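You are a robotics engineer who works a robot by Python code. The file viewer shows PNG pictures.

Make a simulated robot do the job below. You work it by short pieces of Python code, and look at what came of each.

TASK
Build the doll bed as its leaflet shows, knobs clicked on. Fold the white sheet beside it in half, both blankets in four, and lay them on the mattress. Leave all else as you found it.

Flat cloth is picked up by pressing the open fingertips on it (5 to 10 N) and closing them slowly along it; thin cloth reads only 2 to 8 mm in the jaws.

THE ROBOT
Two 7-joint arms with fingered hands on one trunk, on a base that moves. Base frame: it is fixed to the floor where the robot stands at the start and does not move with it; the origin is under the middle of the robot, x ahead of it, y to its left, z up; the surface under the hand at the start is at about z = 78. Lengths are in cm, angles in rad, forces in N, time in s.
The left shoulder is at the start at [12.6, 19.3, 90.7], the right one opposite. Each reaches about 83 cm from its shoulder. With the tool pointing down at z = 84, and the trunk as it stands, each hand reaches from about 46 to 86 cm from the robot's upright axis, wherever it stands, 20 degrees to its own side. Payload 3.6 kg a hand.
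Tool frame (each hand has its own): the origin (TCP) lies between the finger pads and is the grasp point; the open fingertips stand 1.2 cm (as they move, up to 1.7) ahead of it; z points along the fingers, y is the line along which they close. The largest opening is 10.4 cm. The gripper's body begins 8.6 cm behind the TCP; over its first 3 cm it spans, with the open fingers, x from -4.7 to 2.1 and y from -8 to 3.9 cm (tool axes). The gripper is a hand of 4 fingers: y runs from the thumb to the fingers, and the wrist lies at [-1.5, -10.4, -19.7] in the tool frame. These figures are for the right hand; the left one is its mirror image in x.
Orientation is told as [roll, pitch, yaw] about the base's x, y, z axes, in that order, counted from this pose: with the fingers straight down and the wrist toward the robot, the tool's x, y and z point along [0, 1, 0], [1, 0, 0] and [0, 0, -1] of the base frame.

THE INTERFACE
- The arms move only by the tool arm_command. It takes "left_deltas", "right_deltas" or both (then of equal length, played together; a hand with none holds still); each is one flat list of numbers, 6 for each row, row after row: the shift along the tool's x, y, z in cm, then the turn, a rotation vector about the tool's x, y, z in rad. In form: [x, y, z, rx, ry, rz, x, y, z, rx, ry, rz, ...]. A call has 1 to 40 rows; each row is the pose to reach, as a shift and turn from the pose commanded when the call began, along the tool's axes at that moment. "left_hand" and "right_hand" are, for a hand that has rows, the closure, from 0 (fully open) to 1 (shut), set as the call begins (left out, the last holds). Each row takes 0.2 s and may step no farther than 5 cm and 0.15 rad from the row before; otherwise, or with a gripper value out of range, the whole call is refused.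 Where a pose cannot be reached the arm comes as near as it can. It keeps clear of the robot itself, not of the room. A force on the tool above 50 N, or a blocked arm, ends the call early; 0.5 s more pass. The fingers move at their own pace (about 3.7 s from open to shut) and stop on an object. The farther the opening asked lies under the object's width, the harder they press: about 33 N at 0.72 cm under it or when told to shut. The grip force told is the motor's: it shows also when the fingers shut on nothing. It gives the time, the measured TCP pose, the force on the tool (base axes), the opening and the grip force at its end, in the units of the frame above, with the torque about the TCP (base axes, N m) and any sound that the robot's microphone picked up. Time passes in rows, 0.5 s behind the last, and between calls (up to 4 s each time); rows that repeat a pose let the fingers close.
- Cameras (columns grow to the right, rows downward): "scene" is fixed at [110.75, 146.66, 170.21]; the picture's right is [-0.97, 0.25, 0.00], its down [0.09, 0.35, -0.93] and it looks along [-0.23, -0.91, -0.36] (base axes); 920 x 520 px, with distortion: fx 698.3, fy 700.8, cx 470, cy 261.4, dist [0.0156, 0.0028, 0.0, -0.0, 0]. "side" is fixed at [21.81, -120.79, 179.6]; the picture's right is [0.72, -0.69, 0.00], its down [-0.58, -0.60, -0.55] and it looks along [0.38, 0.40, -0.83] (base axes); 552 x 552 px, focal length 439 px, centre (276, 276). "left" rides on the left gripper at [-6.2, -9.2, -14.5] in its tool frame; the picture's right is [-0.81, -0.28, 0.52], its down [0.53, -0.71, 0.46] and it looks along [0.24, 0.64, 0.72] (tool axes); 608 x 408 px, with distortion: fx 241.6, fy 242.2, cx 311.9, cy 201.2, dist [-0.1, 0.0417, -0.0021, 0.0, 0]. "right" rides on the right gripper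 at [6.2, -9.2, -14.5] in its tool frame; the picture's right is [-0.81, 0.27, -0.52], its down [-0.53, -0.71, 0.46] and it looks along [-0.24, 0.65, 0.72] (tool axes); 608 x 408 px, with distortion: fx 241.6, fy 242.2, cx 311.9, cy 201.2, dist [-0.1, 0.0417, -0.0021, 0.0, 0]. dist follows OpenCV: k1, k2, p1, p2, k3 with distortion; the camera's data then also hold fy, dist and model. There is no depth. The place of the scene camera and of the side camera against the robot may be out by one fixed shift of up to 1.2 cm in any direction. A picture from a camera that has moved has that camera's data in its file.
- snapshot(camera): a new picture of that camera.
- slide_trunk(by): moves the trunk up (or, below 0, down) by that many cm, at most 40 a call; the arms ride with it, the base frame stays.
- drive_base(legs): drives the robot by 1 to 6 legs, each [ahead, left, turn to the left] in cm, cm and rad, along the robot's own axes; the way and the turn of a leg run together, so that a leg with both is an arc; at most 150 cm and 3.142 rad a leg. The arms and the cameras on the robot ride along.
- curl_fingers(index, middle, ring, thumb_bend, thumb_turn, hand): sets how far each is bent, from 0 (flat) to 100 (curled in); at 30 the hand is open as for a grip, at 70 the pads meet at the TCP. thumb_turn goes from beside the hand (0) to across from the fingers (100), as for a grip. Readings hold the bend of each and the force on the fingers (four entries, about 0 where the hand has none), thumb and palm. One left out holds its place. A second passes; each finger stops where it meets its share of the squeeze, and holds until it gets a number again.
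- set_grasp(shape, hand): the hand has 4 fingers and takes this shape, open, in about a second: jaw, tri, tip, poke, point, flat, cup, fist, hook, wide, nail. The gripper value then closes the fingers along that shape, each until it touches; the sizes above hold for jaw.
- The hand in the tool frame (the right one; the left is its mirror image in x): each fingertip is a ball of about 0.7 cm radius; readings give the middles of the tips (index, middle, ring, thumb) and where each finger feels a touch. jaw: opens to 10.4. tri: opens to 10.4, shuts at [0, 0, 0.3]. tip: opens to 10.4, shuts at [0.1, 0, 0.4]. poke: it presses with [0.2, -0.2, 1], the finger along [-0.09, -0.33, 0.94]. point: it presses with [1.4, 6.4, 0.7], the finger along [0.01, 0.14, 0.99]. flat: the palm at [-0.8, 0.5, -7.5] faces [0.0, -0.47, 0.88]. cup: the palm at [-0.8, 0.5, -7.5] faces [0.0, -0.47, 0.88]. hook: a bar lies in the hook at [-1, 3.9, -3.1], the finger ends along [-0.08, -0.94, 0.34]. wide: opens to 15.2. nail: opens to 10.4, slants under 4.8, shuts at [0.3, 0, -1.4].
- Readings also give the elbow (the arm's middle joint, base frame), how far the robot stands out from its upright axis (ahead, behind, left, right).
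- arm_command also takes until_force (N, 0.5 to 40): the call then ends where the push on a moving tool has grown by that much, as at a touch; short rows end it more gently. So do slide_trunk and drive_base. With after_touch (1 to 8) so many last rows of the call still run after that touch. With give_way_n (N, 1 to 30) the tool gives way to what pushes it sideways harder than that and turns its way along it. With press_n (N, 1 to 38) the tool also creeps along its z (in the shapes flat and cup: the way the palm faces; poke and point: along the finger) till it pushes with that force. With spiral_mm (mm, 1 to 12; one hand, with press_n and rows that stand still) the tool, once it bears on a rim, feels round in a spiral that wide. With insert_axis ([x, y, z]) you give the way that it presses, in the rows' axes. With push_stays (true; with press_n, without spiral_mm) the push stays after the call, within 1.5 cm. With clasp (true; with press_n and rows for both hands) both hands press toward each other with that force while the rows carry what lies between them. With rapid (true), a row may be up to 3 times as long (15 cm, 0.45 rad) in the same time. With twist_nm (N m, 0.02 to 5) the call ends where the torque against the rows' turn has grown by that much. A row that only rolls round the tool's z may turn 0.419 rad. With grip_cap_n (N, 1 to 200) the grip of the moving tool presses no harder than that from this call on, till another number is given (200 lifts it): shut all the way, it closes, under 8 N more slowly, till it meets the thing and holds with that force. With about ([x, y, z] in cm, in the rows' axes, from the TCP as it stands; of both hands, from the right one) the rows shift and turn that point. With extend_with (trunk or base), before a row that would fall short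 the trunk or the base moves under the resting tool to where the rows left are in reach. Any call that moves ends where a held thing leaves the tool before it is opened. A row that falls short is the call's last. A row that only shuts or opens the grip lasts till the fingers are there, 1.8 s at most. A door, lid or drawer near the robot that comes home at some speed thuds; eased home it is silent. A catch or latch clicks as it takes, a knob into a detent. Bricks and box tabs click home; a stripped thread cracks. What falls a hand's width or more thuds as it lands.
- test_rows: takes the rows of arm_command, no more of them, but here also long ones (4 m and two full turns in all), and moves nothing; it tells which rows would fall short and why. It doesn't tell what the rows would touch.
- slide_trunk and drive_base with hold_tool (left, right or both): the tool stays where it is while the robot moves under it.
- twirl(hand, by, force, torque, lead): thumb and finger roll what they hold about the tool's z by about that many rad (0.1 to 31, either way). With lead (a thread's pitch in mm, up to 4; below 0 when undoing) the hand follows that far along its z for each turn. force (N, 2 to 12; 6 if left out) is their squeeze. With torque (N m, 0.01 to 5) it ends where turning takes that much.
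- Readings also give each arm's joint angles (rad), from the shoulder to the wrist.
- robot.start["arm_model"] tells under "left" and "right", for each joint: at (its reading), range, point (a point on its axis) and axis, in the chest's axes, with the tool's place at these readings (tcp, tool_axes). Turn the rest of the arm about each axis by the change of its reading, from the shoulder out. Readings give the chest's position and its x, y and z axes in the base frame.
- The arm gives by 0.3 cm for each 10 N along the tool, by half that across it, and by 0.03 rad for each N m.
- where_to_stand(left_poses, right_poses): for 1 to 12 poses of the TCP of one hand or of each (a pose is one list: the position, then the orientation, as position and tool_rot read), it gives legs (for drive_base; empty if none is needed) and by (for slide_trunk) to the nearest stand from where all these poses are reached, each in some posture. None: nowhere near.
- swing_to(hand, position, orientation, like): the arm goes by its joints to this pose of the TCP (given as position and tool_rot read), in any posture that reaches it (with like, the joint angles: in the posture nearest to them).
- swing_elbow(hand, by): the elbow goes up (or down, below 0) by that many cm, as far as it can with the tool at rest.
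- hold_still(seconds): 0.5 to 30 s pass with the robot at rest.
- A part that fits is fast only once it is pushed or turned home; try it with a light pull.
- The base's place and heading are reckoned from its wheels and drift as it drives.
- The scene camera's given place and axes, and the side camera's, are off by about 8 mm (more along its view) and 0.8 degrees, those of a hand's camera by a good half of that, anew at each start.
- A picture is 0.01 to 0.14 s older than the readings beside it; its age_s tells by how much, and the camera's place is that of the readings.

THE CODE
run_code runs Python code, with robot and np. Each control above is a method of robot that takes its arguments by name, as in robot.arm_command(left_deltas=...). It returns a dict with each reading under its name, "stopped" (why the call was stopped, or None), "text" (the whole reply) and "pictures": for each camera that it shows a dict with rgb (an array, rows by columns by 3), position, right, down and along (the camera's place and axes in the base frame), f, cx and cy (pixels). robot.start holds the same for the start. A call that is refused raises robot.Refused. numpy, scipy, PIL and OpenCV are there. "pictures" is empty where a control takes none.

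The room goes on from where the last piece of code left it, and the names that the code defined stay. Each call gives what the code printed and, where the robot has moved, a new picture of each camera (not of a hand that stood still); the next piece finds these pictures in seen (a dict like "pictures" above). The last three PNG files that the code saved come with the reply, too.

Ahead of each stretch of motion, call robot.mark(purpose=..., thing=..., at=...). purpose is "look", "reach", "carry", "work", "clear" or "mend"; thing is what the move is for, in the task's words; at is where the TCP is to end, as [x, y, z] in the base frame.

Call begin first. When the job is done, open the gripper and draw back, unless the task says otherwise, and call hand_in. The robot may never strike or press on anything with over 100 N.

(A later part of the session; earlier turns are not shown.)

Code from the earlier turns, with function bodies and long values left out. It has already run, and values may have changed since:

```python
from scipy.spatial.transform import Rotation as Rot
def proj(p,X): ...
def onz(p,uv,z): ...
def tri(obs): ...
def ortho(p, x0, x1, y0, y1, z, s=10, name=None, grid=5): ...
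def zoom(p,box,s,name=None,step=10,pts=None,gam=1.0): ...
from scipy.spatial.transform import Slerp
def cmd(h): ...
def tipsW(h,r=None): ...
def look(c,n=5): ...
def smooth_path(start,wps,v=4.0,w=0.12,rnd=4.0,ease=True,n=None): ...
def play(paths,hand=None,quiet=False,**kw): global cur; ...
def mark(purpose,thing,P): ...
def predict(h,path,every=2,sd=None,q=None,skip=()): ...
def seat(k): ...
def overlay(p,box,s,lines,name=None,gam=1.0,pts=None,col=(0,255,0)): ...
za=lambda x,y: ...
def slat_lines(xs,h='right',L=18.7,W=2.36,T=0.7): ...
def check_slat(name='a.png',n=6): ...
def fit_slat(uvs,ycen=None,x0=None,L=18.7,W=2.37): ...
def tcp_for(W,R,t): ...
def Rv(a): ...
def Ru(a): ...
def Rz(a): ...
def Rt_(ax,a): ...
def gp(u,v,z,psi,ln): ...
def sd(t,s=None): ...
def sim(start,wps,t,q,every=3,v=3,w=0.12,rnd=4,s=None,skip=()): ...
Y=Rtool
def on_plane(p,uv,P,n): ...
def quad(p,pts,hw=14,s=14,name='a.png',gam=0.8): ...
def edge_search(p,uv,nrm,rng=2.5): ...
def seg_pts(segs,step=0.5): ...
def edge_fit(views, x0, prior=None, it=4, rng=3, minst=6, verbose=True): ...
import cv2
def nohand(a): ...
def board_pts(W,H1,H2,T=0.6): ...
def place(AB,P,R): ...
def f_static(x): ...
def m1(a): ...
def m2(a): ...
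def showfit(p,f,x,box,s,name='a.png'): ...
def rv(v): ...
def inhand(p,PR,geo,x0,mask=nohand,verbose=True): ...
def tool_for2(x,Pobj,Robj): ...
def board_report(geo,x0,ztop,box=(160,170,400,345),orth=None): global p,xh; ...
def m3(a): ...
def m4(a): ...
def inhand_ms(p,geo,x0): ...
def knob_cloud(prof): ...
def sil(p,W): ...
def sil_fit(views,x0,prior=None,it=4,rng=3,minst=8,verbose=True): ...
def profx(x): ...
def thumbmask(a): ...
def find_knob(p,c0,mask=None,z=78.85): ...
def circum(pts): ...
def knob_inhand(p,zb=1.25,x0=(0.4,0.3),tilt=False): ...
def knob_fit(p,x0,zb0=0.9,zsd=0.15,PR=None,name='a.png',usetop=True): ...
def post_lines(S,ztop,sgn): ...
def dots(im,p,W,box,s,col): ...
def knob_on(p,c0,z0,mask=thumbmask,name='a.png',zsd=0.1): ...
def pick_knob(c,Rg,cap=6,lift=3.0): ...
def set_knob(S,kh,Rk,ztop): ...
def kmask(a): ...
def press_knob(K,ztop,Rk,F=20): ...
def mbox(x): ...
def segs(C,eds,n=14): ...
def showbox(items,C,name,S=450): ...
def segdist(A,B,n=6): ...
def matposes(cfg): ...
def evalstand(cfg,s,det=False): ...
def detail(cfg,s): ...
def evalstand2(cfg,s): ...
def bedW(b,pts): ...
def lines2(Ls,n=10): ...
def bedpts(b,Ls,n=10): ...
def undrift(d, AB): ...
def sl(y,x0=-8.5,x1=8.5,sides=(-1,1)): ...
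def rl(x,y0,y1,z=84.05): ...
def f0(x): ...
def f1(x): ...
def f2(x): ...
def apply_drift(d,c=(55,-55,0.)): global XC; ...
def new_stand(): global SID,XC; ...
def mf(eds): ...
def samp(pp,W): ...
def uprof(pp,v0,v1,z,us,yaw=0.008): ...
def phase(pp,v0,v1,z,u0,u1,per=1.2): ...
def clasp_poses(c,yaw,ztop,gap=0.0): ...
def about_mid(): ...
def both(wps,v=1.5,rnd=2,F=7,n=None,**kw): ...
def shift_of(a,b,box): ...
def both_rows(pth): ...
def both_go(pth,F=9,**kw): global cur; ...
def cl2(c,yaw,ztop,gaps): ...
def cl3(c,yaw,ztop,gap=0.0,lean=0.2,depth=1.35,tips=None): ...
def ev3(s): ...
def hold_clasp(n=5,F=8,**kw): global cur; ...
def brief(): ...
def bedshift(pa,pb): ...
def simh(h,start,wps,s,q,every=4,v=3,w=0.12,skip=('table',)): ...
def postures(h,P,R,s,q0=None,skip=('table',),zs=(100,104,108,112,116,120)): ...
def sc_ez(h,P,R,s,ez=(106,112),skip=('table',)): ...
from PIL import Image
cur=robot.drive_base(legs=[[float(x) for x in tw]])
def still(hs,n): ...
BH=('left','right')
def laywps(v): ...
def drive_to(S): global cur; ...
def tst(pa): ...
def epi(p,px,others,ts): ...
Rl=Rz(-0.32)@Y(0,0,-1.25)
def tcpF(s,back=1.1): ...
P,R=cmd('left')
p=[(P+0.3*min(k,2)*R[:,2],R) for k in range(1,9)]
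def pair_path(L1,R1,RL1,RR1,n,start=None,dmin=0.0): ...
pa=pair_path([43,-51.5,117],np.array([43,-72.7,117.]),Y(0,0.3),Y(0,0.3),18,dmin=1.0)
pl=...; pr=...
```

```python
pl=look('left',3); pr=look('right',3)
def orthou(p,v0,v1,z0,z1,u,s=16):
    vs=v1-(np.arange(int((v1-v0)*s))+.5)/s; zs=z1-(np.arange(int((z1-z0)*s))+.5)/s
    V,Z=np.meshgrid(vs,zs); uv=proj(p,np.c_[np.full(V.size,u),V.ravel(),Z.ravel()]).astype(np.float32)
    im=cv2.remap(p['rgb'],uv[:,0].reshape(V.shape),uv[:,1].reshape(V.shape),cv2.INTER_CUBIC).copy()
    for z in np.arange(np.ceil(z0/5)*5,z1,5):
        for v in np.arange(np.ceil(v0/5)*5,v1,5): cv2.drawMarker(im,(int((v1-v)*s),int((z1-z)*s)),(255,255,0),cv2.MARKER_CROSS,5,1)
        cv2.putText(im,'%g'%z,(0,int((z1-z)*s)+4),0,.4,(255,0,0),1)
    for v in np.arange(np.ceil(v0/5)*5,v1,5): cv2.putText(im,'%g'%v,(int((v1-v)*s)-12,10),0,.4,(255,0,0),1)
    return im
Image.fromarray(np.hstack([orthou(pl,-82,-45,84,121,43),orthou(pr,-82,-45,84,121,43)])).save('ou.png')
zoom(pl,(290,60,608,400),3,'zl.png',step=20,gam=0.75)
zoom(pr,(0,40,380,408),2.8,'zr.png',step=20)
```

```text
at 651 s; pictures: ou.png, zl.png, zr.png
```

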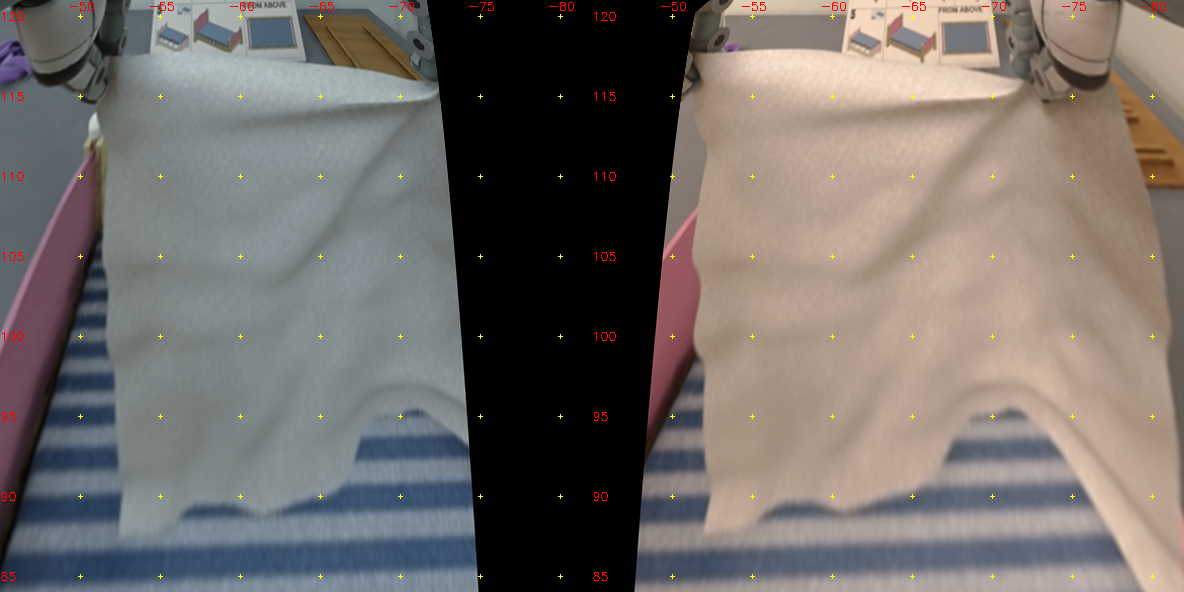

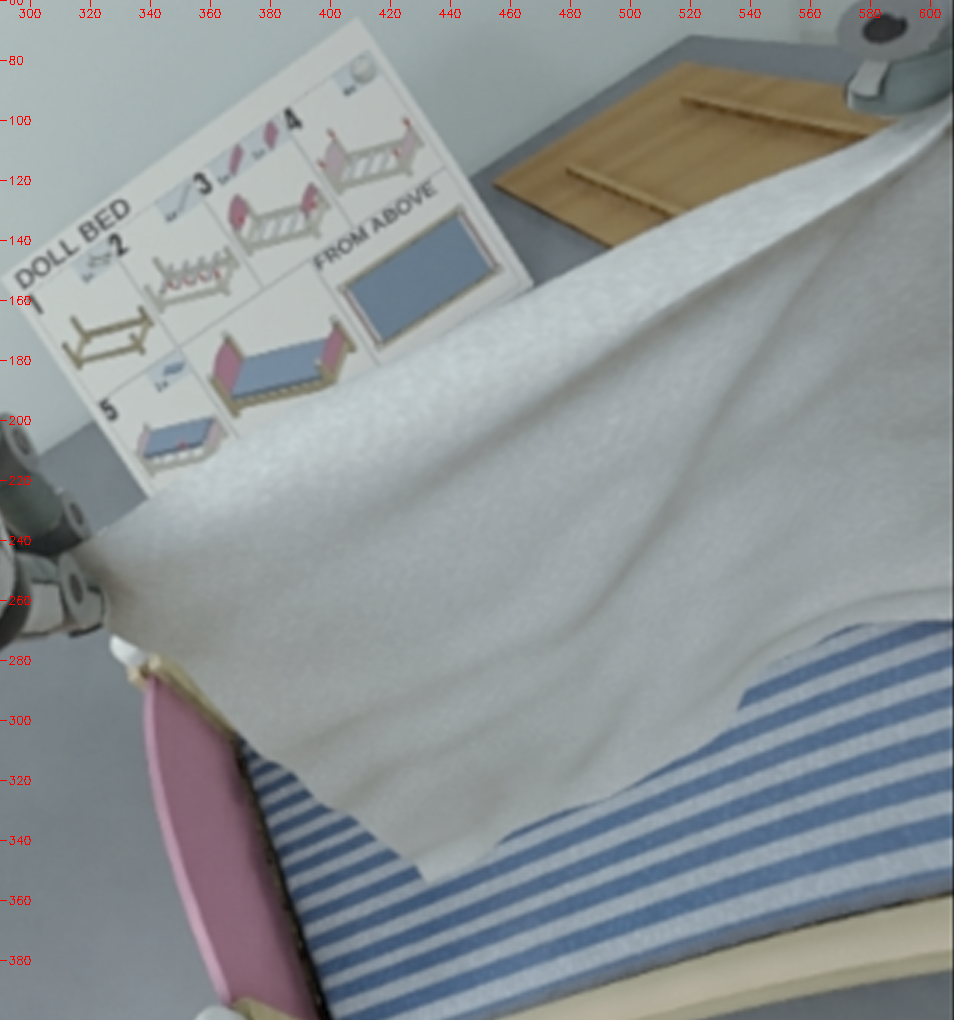

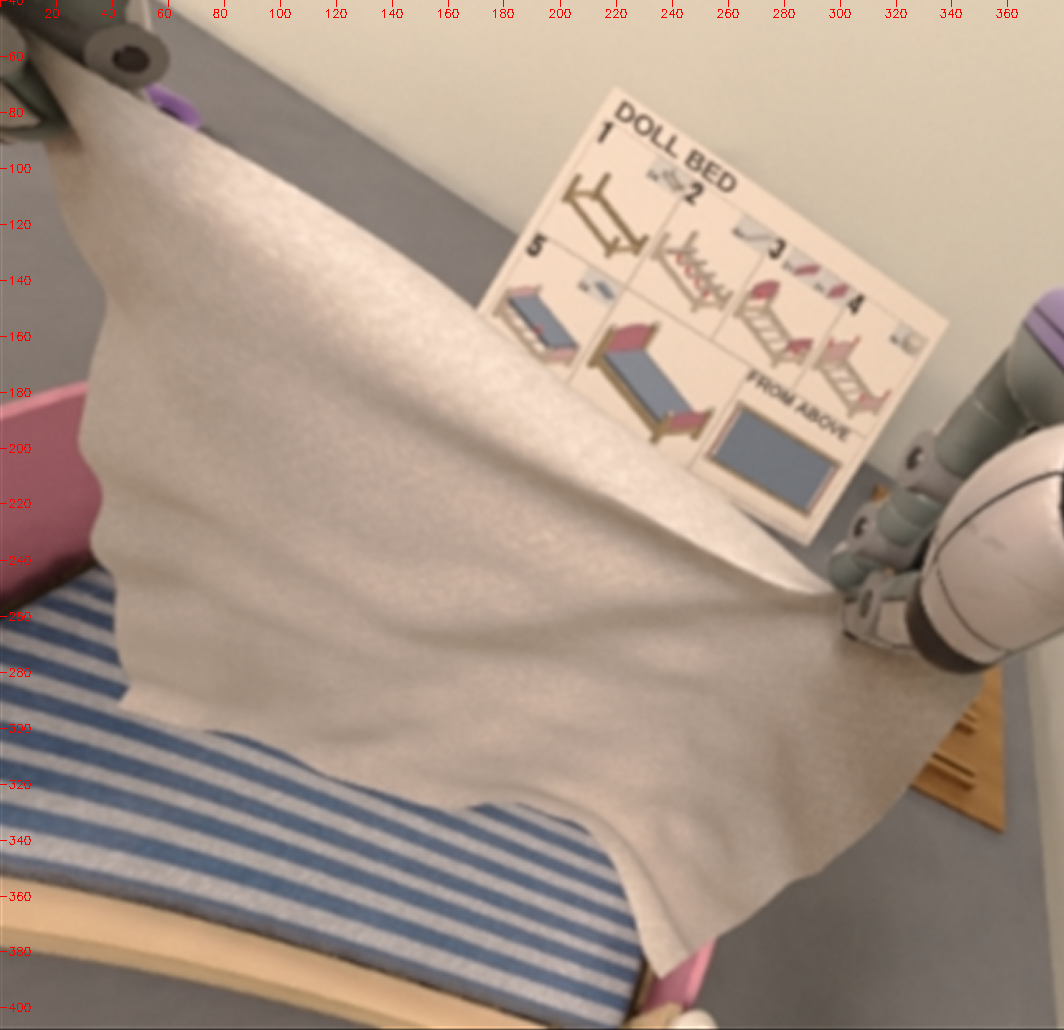

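```python
ps=look('side',3)
print('BL',tri([(pl,(432.5,354)),(pr,(42,292.5))]))
print('BR',tri([(ps,(161,380)),(pr,(236,389))]))
print('wave',tri([(pl,(580,267)),(pr,(185,327))]))
print('TR'); epi(pr,(351,283),[ps],[18,20,22,24])
def slay(v,RR):
    return [(np.array([40.3,v,116.5]),RR(0.3)),(np.array([41.0,v,114.3]),RR(0.3)),(np.array([56.0,v,100.3]),RR(0.15))]
pa={'left':smooth_path(cmd('left'),slay(-50.5,lambda l:Y(0,l,0.12)),v=1.3,rnd=1.5,n=24),
    'right':smooth_path(cmd('right'),slay(-72.3,lambda l:Y(0,l)),v=1.3,rnd=1.5,n=24)}
for h in BH: predict(h,pa[h],every=5)
print(tst(pa))
```

```text
BL (array([ 42.21, -52.8 ,  90.03]), [array([-0., -0.]), array([-0.,  0.])])
BR (array([ 38.95, -77.37,  95.24]), [array([-0.6,  0.8]), array([ 0.1, -1.9])])
wave (array([ 39.3 , -68.  , 104.38]), [array([1.3, 1.2]), array([ 0.7, -1.1])])
TR
[ 40.6 -75.6 118. ] dist 13.3 [[133.0, 316.0]]
[ 41.9 -76.6 116.9] dist 14.0 [[145.0, 320.0]]
[ 43.1 -77.7 115.7] dist 15.0 [[156.0, 325.0]]
[ 44.3 -78.7 114.5] dist 16.1 [[167.0, 329.0]]
0 [ 42.86 -51.45 116.97] [ 2.57  0.46 -1.52  2.02  1.19 -1.86  1.72] elb [ 33.61 -21.99 129.96] room 27.1 self 2.5 dq 0.03 cam [-6.3  7.1]
5 [ 40.98 -50.5  114.52] [ 2.57  0.42 -1.55  2.09  1.21 -1.93  1.74] elb [ 33.79 -23.26 129.86] room 24.9 self 2.4 dq 0.03 cam [-5.7  7.5]
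10 [ 45.63 -50.5  109.98] [ 2.52  0.46 -1.7   2.01  1.13 -1.77  1.7 ] elb [ 34.62 -22.36 128.02] room 20.6 self 6.9 dq 0.03 cam [-6.8  6.6]
15 [ 50.41 -50.5  105.51] [ 2.46  0.47 -1.81  1.88  1.06 -1.6   1.64] elb [ 35.43 -22.32 126.05] room 17.2 self 8.9 dq 0.03 cam [-7.7  5.5]
20 [ 55.   -50.5  101.23] [ 2.38  0.45 -1.89  1.7   1.03 -1.45  1.56] elb [ 36.22 -23.11 123.9 ] room 13.4 self 8.4 dq 0.03 cam [-8.3  4.6]
23 [ 56.  -50.5 100.3] [ 2.36  0.44 -1.9   1.66  1.03 -1.42  1.55] elb [ 36.38 -23.39 123.4 ] room 12.6 self 8.3 dq 0.01 cam [-8.3  4.5]
0 [ 42.85 -72.68 116.97] [ 2.05  0.88 -0.97  1.94  1.17 -1.42  0.69] elb [  8.73 -90.08 116.91] room 30.8 self 13.4 dq 0.02 cam [-4.   8.6]
5 [ 41.03 -72.3  114.42] [ 1.96  0.94 -0.93  2.06  1.14 -1.41  0.74] elb [  7.27 -90.82 115.14] room 28.7 self 13.9 dq 0.04 cam [-4.4  8.4]
10 [ 45.69 -72.3  109.92] [ 1.86  0.82 -0.95  1.91  1.03 -1.37  0.67] elb [ 10.36 -89.14 112.56] room 24.4 self 12.9 dq 0.03 cam [-4.1  8.5]
15 [ 50.45 -72.3  105.48] [ 1.8   0.7  -0.98  1.71  0.96 -1.31  0.58] elb [ 13.38 -86.88 110.54] room 20.2 self 11.6 dq 0.04 cam [-3.7  8.7]
20 [ 55.01 -72.3  101.22] [ 1.78  0.56 -1.01  1.47  0.92 -1.23  0.48] elb [ 16.33 -84.05 109.2 ] room 16.3 self 10.2 dq 0.05 cam [-3.3  8.9]
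23 [ 56.  -72.3 100.3] [ 1.77  0.53 -1.02  1.41  0.91 -1.21  0.46] elb [ 16.99 -83.32 109.  ] room 15.6 self 9.8 dq 0.01 cam [-3.2  8.9]
True
at 651 s; pictures: scene, side
```

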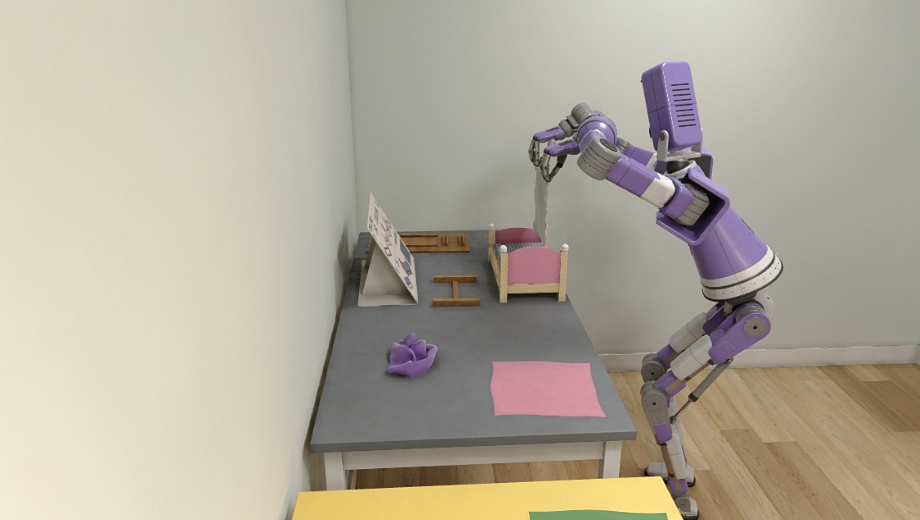

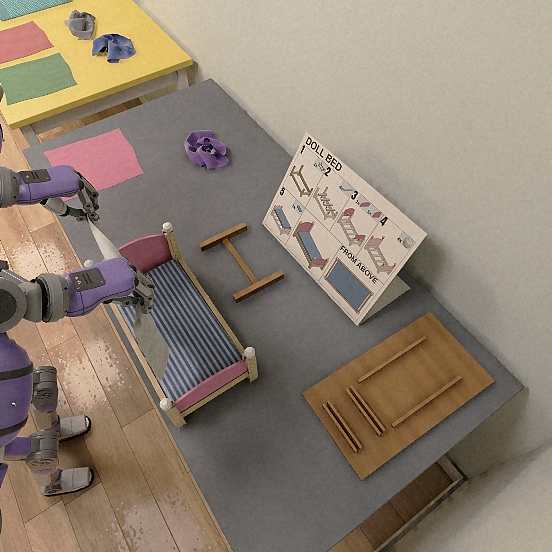

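```python
pa=pair_path([55.3,-50.8,114.6],np.array([55.3,-71.9,110.2]),Y(0,0.15,0.12),Y(0,0.15),12)
for h in BH: predict(h,pa[h],every=20)
if tst(pa):
    mark('work','white sheet',(55.3,-61.4,112.4))
    r=play(pa)
    for i in range(3): _=robot.snapshot(camera='left')
    pl=look('left',1); pr=look('right',1); pc=look('scene',2); ps=look('side',2)
    zoom(pc,(470,130,580,290),6,'zc.png',step=10)
    zoom(ps,(110,190,270,400),5,'zs.png',step=20)
```

```text
0 [ 43.29 -51.48 116.94] [ 2.58  0.47 -1.53  2.01  1.19 -1.84  1.71] elb [ 33.59 -21.85 129.98] room 27.0 self 2.8 dq 0.04 cam [-6.4  7. ]
11 [ 55.3 -50.8 114.6] [ 2.54  0.41 -1.71  1.51  1.21 -1.59  1.3 ] elb [ 34.36 -23.81 128.8 ] room 26.3 self 8.6 dq 0.02 cam [-6.8  6.6]
0 [ 43.29 -72.69 116.84] [ 2.05  0.87 -0.97  1.93  1.16 -1.41  0.68] elb [  9.07 -89.91 116.84] room 30.5 self 13.3 dq 0.03 cam [-4.   8.6]
11 [ 55.3 -71.9 110.2] [ 1.98  0.5  -1.01  1.36  1.03 -1.36  0.44] elb [ 18.2  -82.89 114.71] room 22.6 self 9.1 dq 0.02 cam [-2.4  9.2]
t 653.9 stopped: None | trunk 24.0
 left P [ 55.38 -50.82 114.57] rpy [ 0.122 -0.15  -0.017] F [-0.14 -0.94 -0.9 ] Tq [-0.05 -0.07 -0.02] w 0.00 g 10.5 ff [0.1, 0.1, 0.0, 0.0, 0.0, 0.0]
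   q [ 2.49  0.43 -1.58  1.54  1.13 -1.68  1.28] elb [ 35.77 -23.81 126.8 ] camfore [-6.2  7.2]
 right P [ 55.35 -71.93 110.19] rpy [ 0.002 -0.152  0.004] F [0.3  1.17 1.  ] Tq [0.06 0.09 0.03] w 0.00 g 10.4 ff [0.0, 0.0, 0.1, 0.1, 0.1, 0.0]
   q [ 2.05  0.53 -1.07  1.39  1.07 -1.33  0.47] elb [ 18.17 -83.86 115.4 ] camfore [-2.8  9.1]
  > left joints allow a turn about the tool's z of: [2.094, -1.396]
  > right joints allow a turn about the tool's z of: [1.396, -1.222]
  > stops so far: 1
at 655 s; pictures: scene, right, left, side, zc.png, zs.png
```

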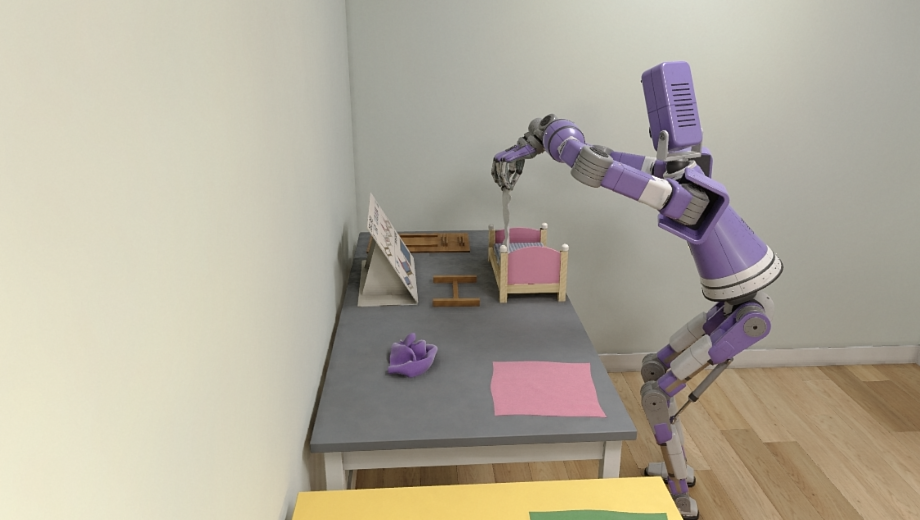

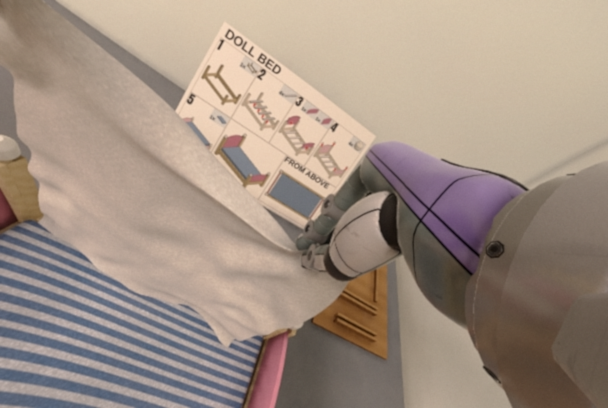

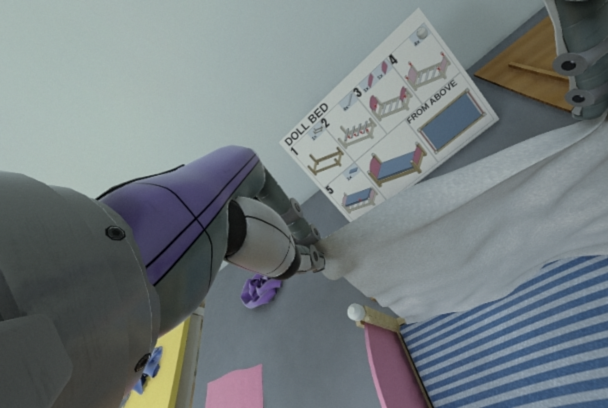

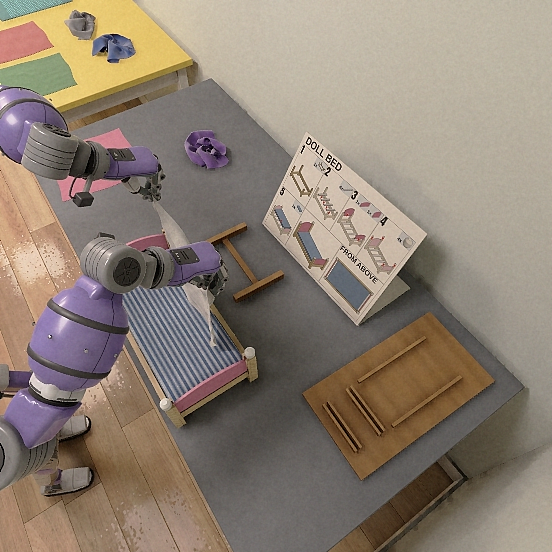

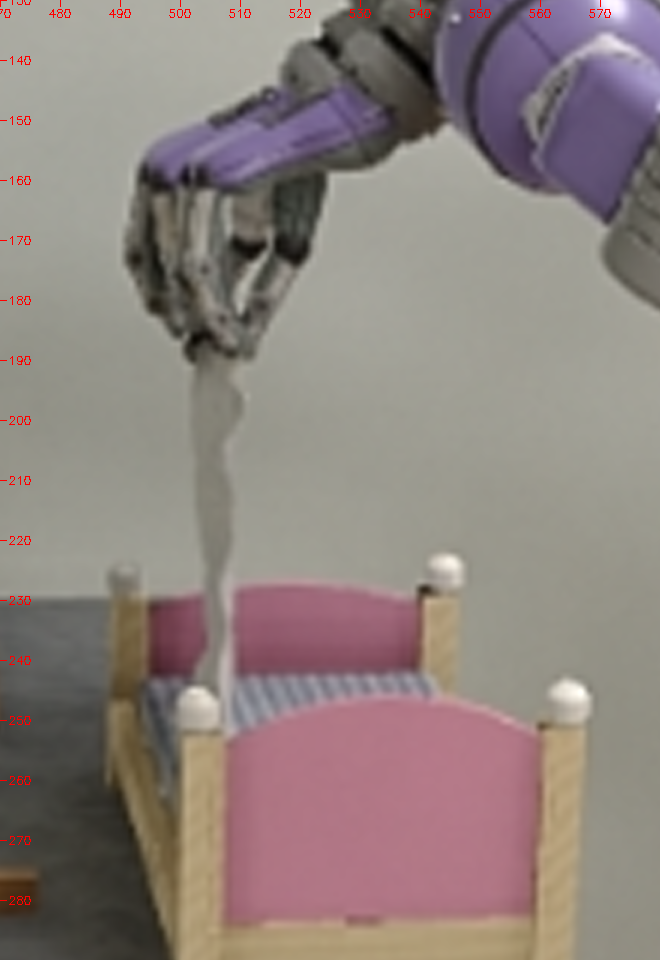

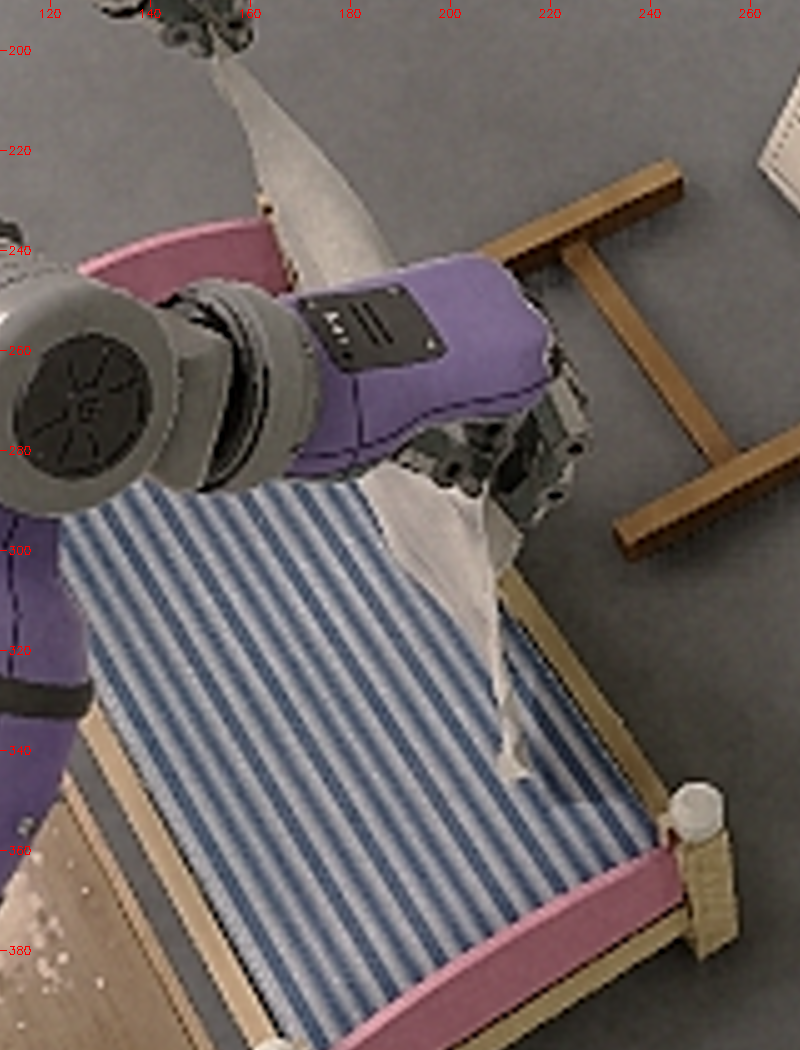

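```python
Image.fromarray(np.hstack([orthou(pl,-82,-45,82,119,55.2),orthou(pr,-82,-45,82,119,55.2)])).save('ou.png')
print('BR',tri([(ps,(212.5,346)),(pr,(223,347))]))
print('BL',tri([(pl,(410,323)),(pr,(42,222))]))
```

```text
BR (array([ 51.9 , -73.42,  88.18]), [array([-0.3,  0.3]), array([ 0.3, -0.9])])
BL (array([ 55.15, -48.28,  89.58]), [array([-0.3, -1. ]), array([-1.6,  0.8])])
at 655 s; pictures: ou.png
```

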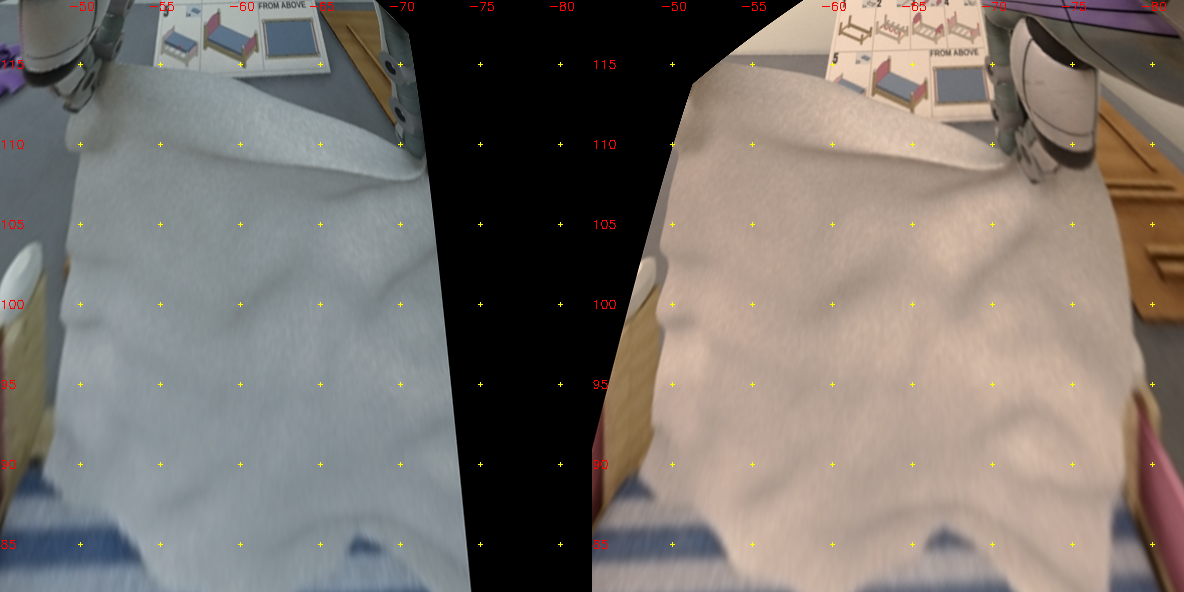

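```python
pa=pair_path([56.2,-51.5,113.2],np.array([56.2,-71.8,109.6]),Y(0,0.1,0.12),Y(0,0.1),4)
r=play(pa)
for i in range(3): _=robot.snapshot(camera='left')
pl=look('left',1); pr=look('right',1); pc=look('scene',2); ps=look('side',2)
Image.fromarray(np.hstack([orthou(pl,-82,-45,80,119,56.2),orthou(pr,-82,-45,80,119,56.2)])).save('ou.png')
zoom(ps,(110,190,270,400),5,'zs.png',step=20)
```

```text
t 656.3 stopped: None | trunk 24.0
 left P [ 56.18 -51.53 113.2 ] rpy [ 0.12  -0.1   -0.015] F [-0.31  0.05 -0.5 ] Tq [-0.04 -0.08 -0.01] w 0.00 g 9.6 ff [0.0, 0.0, 0.0, 0.0, 0.1, 0.0]
   q [ 2.46  0.4  -1.58  1.47  1.15 -1.66  1.24] elb [ 36.15 -24.86 126.  ] camfore [-6.2  7.2]
 right P [ 56.24 -71.8  109.53] rpy [ 0.002 -0.103  0.   ] F [ 0.21 -0.06  0.6 ] Tq [0.04 0.09 0.01] w 0.00 g 9.8 ff [0.0, 0.0, 0.1, 0.0, 0.1, 0.0]
   q [ 2.06  0.47 -1.08  1.29  1.09 -1.35  0.43] elb [ 19.27 -82.56 115.8 ] camfore [-2.4  9.2]
  > left joints allow a turn about the tool's z of: [1.92, -1.222]
  > right joints allow a turn about the tool's z of: [1.047, -1.047]
  > stops so far: 1
at 658 s; pictures: scene, right, left, side, ou.png, zs.png
```

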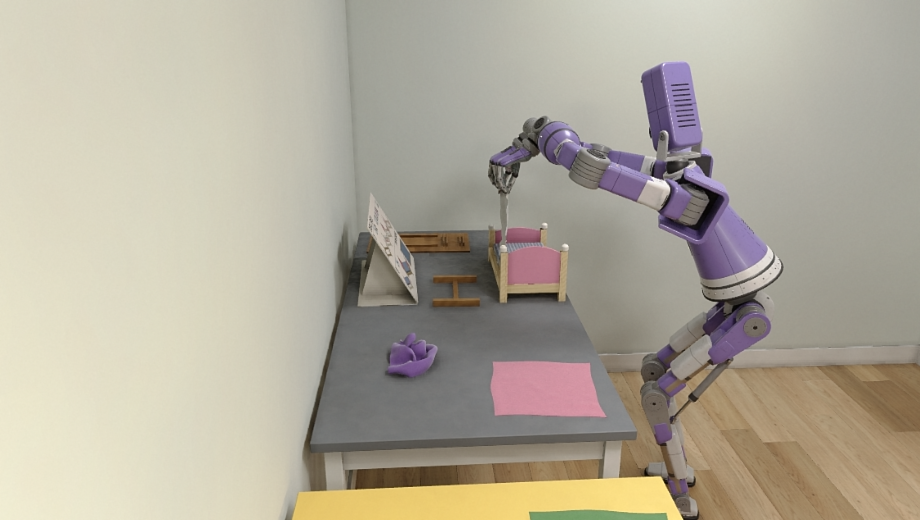

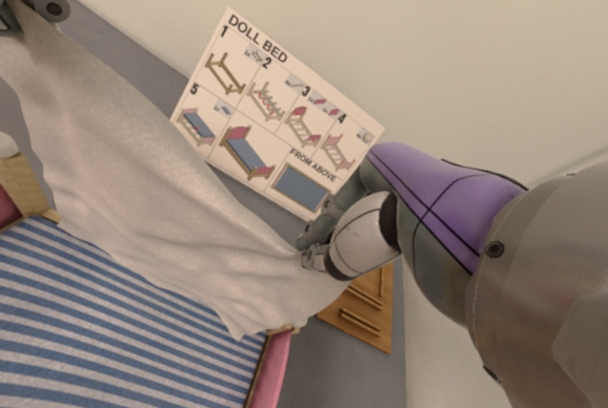

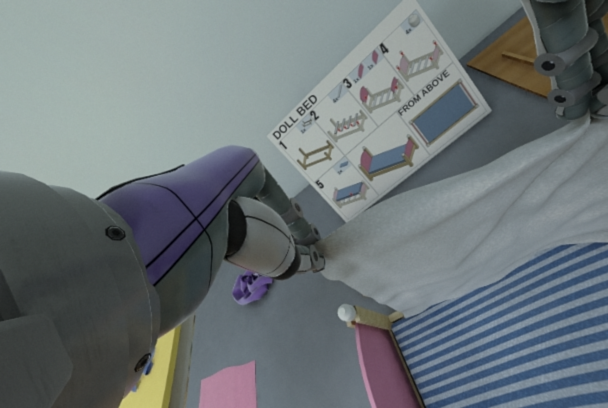

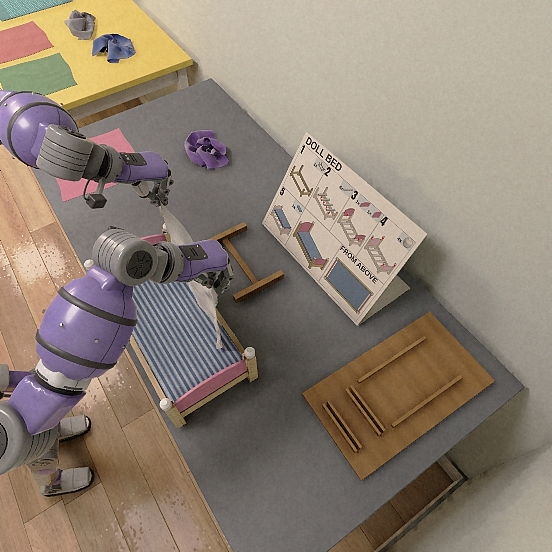

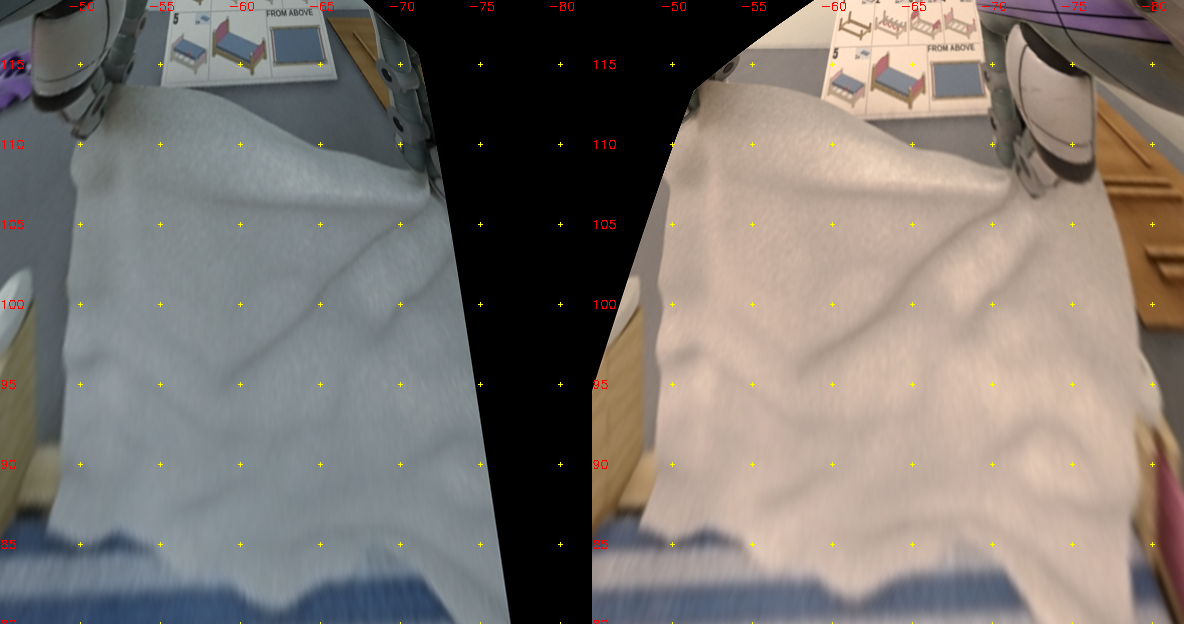

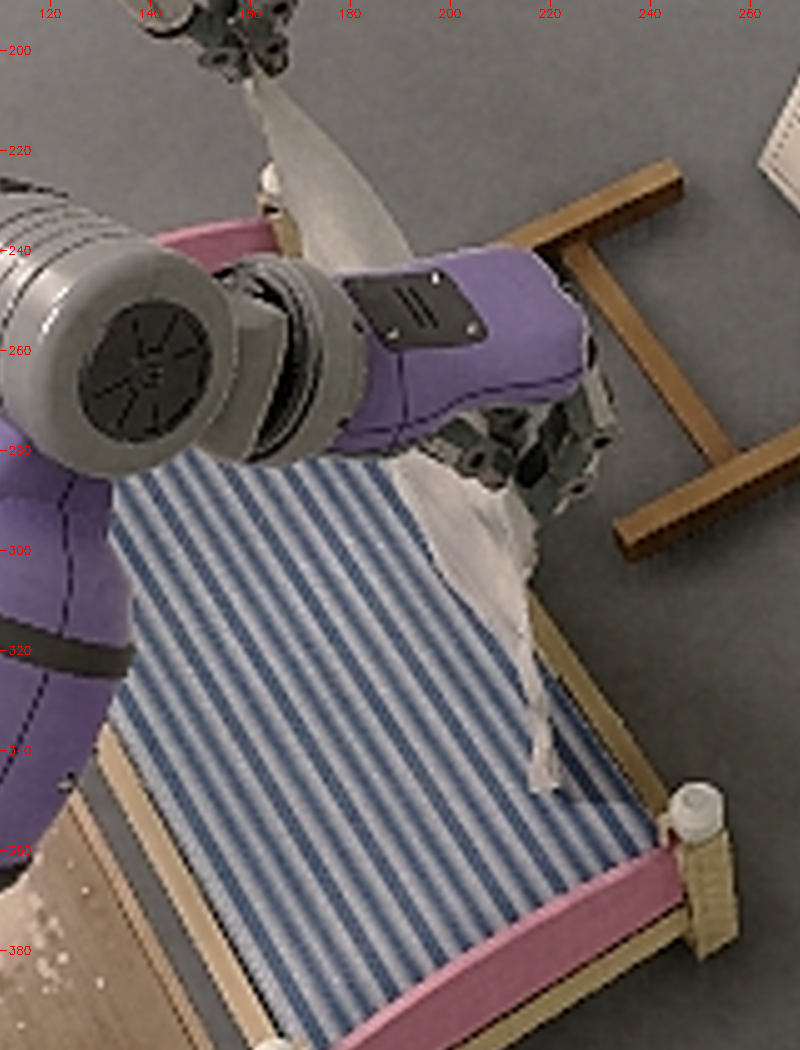

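```python
RL=Y(0,0.1,0.12); RR=Y(0,0.1)
pa={'left':smooth_path(cmd('left'),[(np.array([56.2,-51.5,112.3]),RL),(np.array([40.4,-51.3,99.2]),RL)],v=1.3,rnd=1.0,n=22),
    'right':smooth_path(cmd('right'),[(np.array([57.8,-71.8,108.0]),RR),(np.array([40.4,-71.7,94.8]),RR)],v=1.3,rnd=1.0,n=22)}
print(np.round([np.linalg.norm(a[0]-b[0]) for a,b in zip(pa['left'],pa['right'])],1))
for h in BH: predict(h,pa[h],every=30)
if tst(pa):
    mark('work','white sheet',(40.4,-61.5,97))
    r=play(pa)
    for i in range(2): _=robot.snapshot(camera='left')
    pl=look('left',1); pr=look('right',1); pc=look('scene',2); ps=look('side',3)
    ortho(ps,32,62,-85,-38,85.9,s=20,name='os.png',grid=2.5)
```

```text
[20.6 20.6 20.7 20.8 20.8 20.8 20.8 20.8 20.8 20.8 20.8 20.8 20.8 20.8 20.8 20.8 20.8 20.8 20.9 20.9 20.9 20.9]
0 [ 56.2  -51.5  113.05] [ 2.43  0.38 -1.61  1.43  1.16 -1.63  1.24] elb [ 35.5  -25.06 126.27] room 25.3 self 7.9 dq 0.04 cam [-6.3  7.1]
21 [ 40.4 -51.3  99.2] [ 2.14  0.41 -1.57  2.11  1.   -1.93  1.83] elb [ 37.42 -24.64 117.98] room 11.7 self 7.7 dq 0.00 cam [-5.8  7.5]
0 [ 56.32 -71.8  109.48] [ 2.03  0.46 -1.08  1.25  1.09 -1.34  0.41] elb [ 19.06 -81.86 116.01] room 23.0 self 8.5 dq 0.04 cam [-2.3  9.2]
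21 [ 40.4 -71.7  94.8] [ 1.52  0.93 -0.99  2.09  0.87 -1.29  0.75] elb [  5.65 -90.05 106.09] room 11.1 self 14.1 dq 0.01 cam [-5.   8.1]
t 662.3 stopped: None | trunk 23.9
 left P [ 40.38 -51.36  99.2 ] rpy [ 0.12  -0.101 -0.015] F [-0.33  0.15 -0.4 ] Tq [-0.05 -0.08 -0.02] w 0.00 g 10.1 ff [0.1, 0.0, 0.0, 0.0, 0.1, 0.0]
   q [ 2.42  0.4  -1.8   2.14  1.15 -1.74  1.97] elb [ 36.83 -25.26 124.1 ] camfore [-7.   6.4]
 right P [ 40.38 -71.73  94.79] rpy [ 0.002 -0.096  0.   ] F [0.46 0.28 0.7 ] Tq [ 0.01  0.1  -0.01] w 0.00 g 10.3 ff [0.0, 0.0, 0.0, 0.0, 0.0, 0.0]
   q [ 1.69  0.97 -1.15  2.12  0.9  -1.23  0.82] elb [  5.92 -91.19 108.4 ] camfore [-5.7  7.6]
  > left joints allow a turn about the tool's z of: [4.538, -1.745]
  > right joints allow a turn about the tool's z of: [0.873, -3.491]
  > stops so far: 1
at 663 s; pictures: scene, right, left, side, os.png
```

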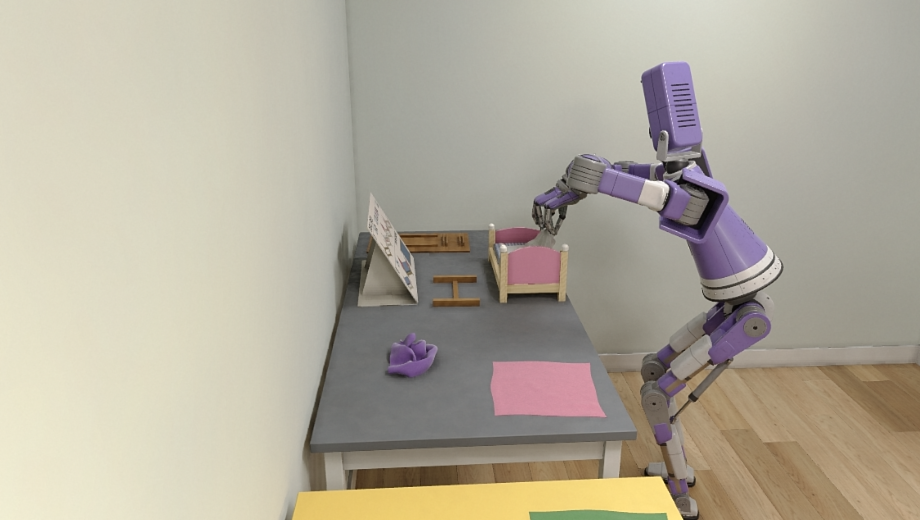

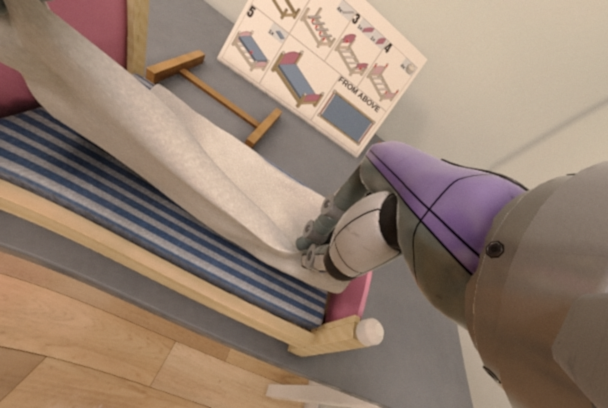

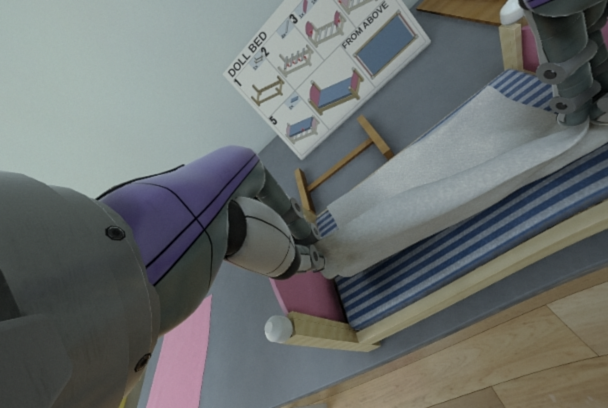

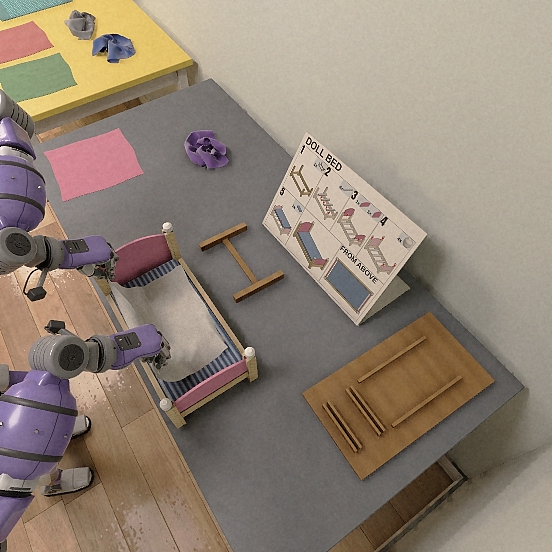

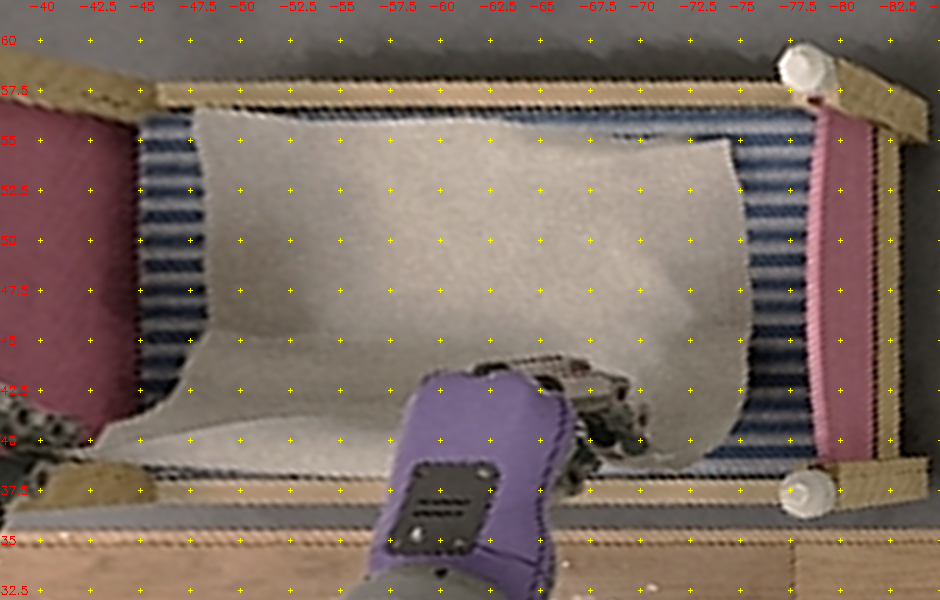

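```python
RL2=Y(0,0.0,0.2); RR2=Y(0,0.0)
def timed(start,wps,fr,n,rnd=0.12):
    # waypoints at given fractions of the time, corners rounded, ends eased
    Ps=np.array([start[0]]+[w[0] for w in wps],float); Rs=Rot.from_matrix([start[1]]+[w[1] for w in wps]); s=np.r_[0,fr]
    ss=np.linspace(0,1,401); X=np.stack([np.interp(ss,s,Ps[:,k]) for k in range(3)],1); k=int(rnd*200)
    if k:
        Xp=np.vstack([2*X[0]-X[k:0:-1],X,2*X[-1]-X[-2:-k-2:-1]]); X=np.stack([np.convolve(Xp[:,j],np.ones(2*k+1)/(2*k+1),'valid') for j in range(3)],1)
    f=np.arange(1,n+1)/n; a=0.12; vm=1/(1-a); f=np.clip(np.where(f<a,vm*f*f/(2*a),np.where(f>1-a,1-vm*(1-f)**2/(2*a),vm*(f-a/2))),0,1)
    return list(zip(np.stack([np.interp(f,ss,X[:,j]) for j in range(3)],1),Slerp(s,Rs)(f).as_matrix()))
A=np.array
pa={'left':timed(cmd('left'),[(A([37.4,-51.0,99.2]),RL),(A([42,-50.5,99.0]),RL),(A([47.4,-50.0,96.8]),RL2),(A([51.2,-49.8,92.6]),RL2)],[0.22,0.48,0.75,1],20,0.08),
    'right':timed(cmd('right'),[(A([39.8,-71.4,94.8]),RR),(A([41.6,-71.0,94.6]),RR),(A([45.0,-70.6,93.2]),RR2),(A([47.6,-70.4,90.8]),RR2)],[0.22,0.48,0.75,1],20,0.08)}
print(np.round([np.linalg.norm(a[0]-b[0]) for a,b in zip(pa['left'],pa['right'])],1))
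for h in BH: predict(h,pa[h],every=30)
if tst(pa):
    r=play(pa)
    for i in range(2): _=robot.snapshot(camera='left')
    pl=look('left',1); pr=look('right',1); pc=look('scene',2); ps=look('side',3)
    ortho(ps,32,62,-85,-38,85.9,s=20,name='os.png',grid=2.5)
    a=ortho(pl,35,60,-82,-42,85.9,s=22,grid=2.5); b=ortho(pr,35,60,-82,-42,85.9,s=22,grid=2.5)
    Image.fromarray(np.vstack([a,b])).save('olr.png')
```

```text
[20.9 20.9 20.9 20.9 21.  21.  20.9 20.9 21.  21.  21.  21.  21.  21.  21.  21.  21.  21.  21.  21. ]
0 [ 40.24 -51.28  99.2 ] [ 2.4   0.38 -1.82  2.12  1.15 -1.71  1.96] elb [ 36.08 -25.1  124.62] room 11.7 self 7.7 dq 0.03 cam [-7.2  6.2]
19 [ 51.2 -49.8  92.6] [ 2.31  0.39 -2.    1.71  1.12 -1.43  1.63] elb [ 36.9  -25.12 121.54] room 6.8 self 7.6 dq 0.01 cam [-8.5  4.2]
0 [ 40.37 -71.68  94.8 ] [ 1.65  0.97 -1.15  2.1   0.9  -1.22  0.81] elb [  5.54 -90.79 108.5 ] room 11.2 self 14.5 dq 0.04 cam [-5.6  7.6]
19 [ 47.6 -70.4  90.8] [ 1.67  0.7  -1.19  1.71  0.91 -1.22  0.67] elb [ 12.48 -86.52 106.54] room 9.3 self 11.8 dq 0.01 cam [-4.7  8.2]
t 666.8 stopped: None | trunk 23.9
 left P [ 51.24 -49.83  92.61] rpy [ 0.199  0.    -0.005] F [-0.56  0.31 -0.3 ] Tq [-0.08 -0.08 -0.03] w 0.00 g 10.2 ff [0.0, 0.0, 0.0, 0.1, 0.0, 0.1]
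   q [ 2.3   0.42 -1.93  1.74  1.07 -1.49  1.62] elb [ 37.73 -24.6  120.2 ] camfore [-8.2  4.7]
 right P [ 47.54 -70.37  90.78] rpy [ 0.004 -0.002  0.002] F [ 0.15 -0.28  0.8 ] Tq [0.06 0.06 0.01] w 0.00 g 9.9 ff [0.0, 0.1, 0.0, 0.0, 0.1, 0.0]
   q [ 1.71  0.71 -1.2   1.74  0.91 -1.22  0.69] elb [ 12.73 -87.1  106.6 ] camfore [-4.9  8.1]
  > left joints allow a turn about the tool's z of: [2.618, -1.745]
  > right joints allow a turn about the tool's z of: [0.698, -1.92]
  > stops so far: 1
at 667 s; pictures: scene, right, left, side, os.png, olr.png
```

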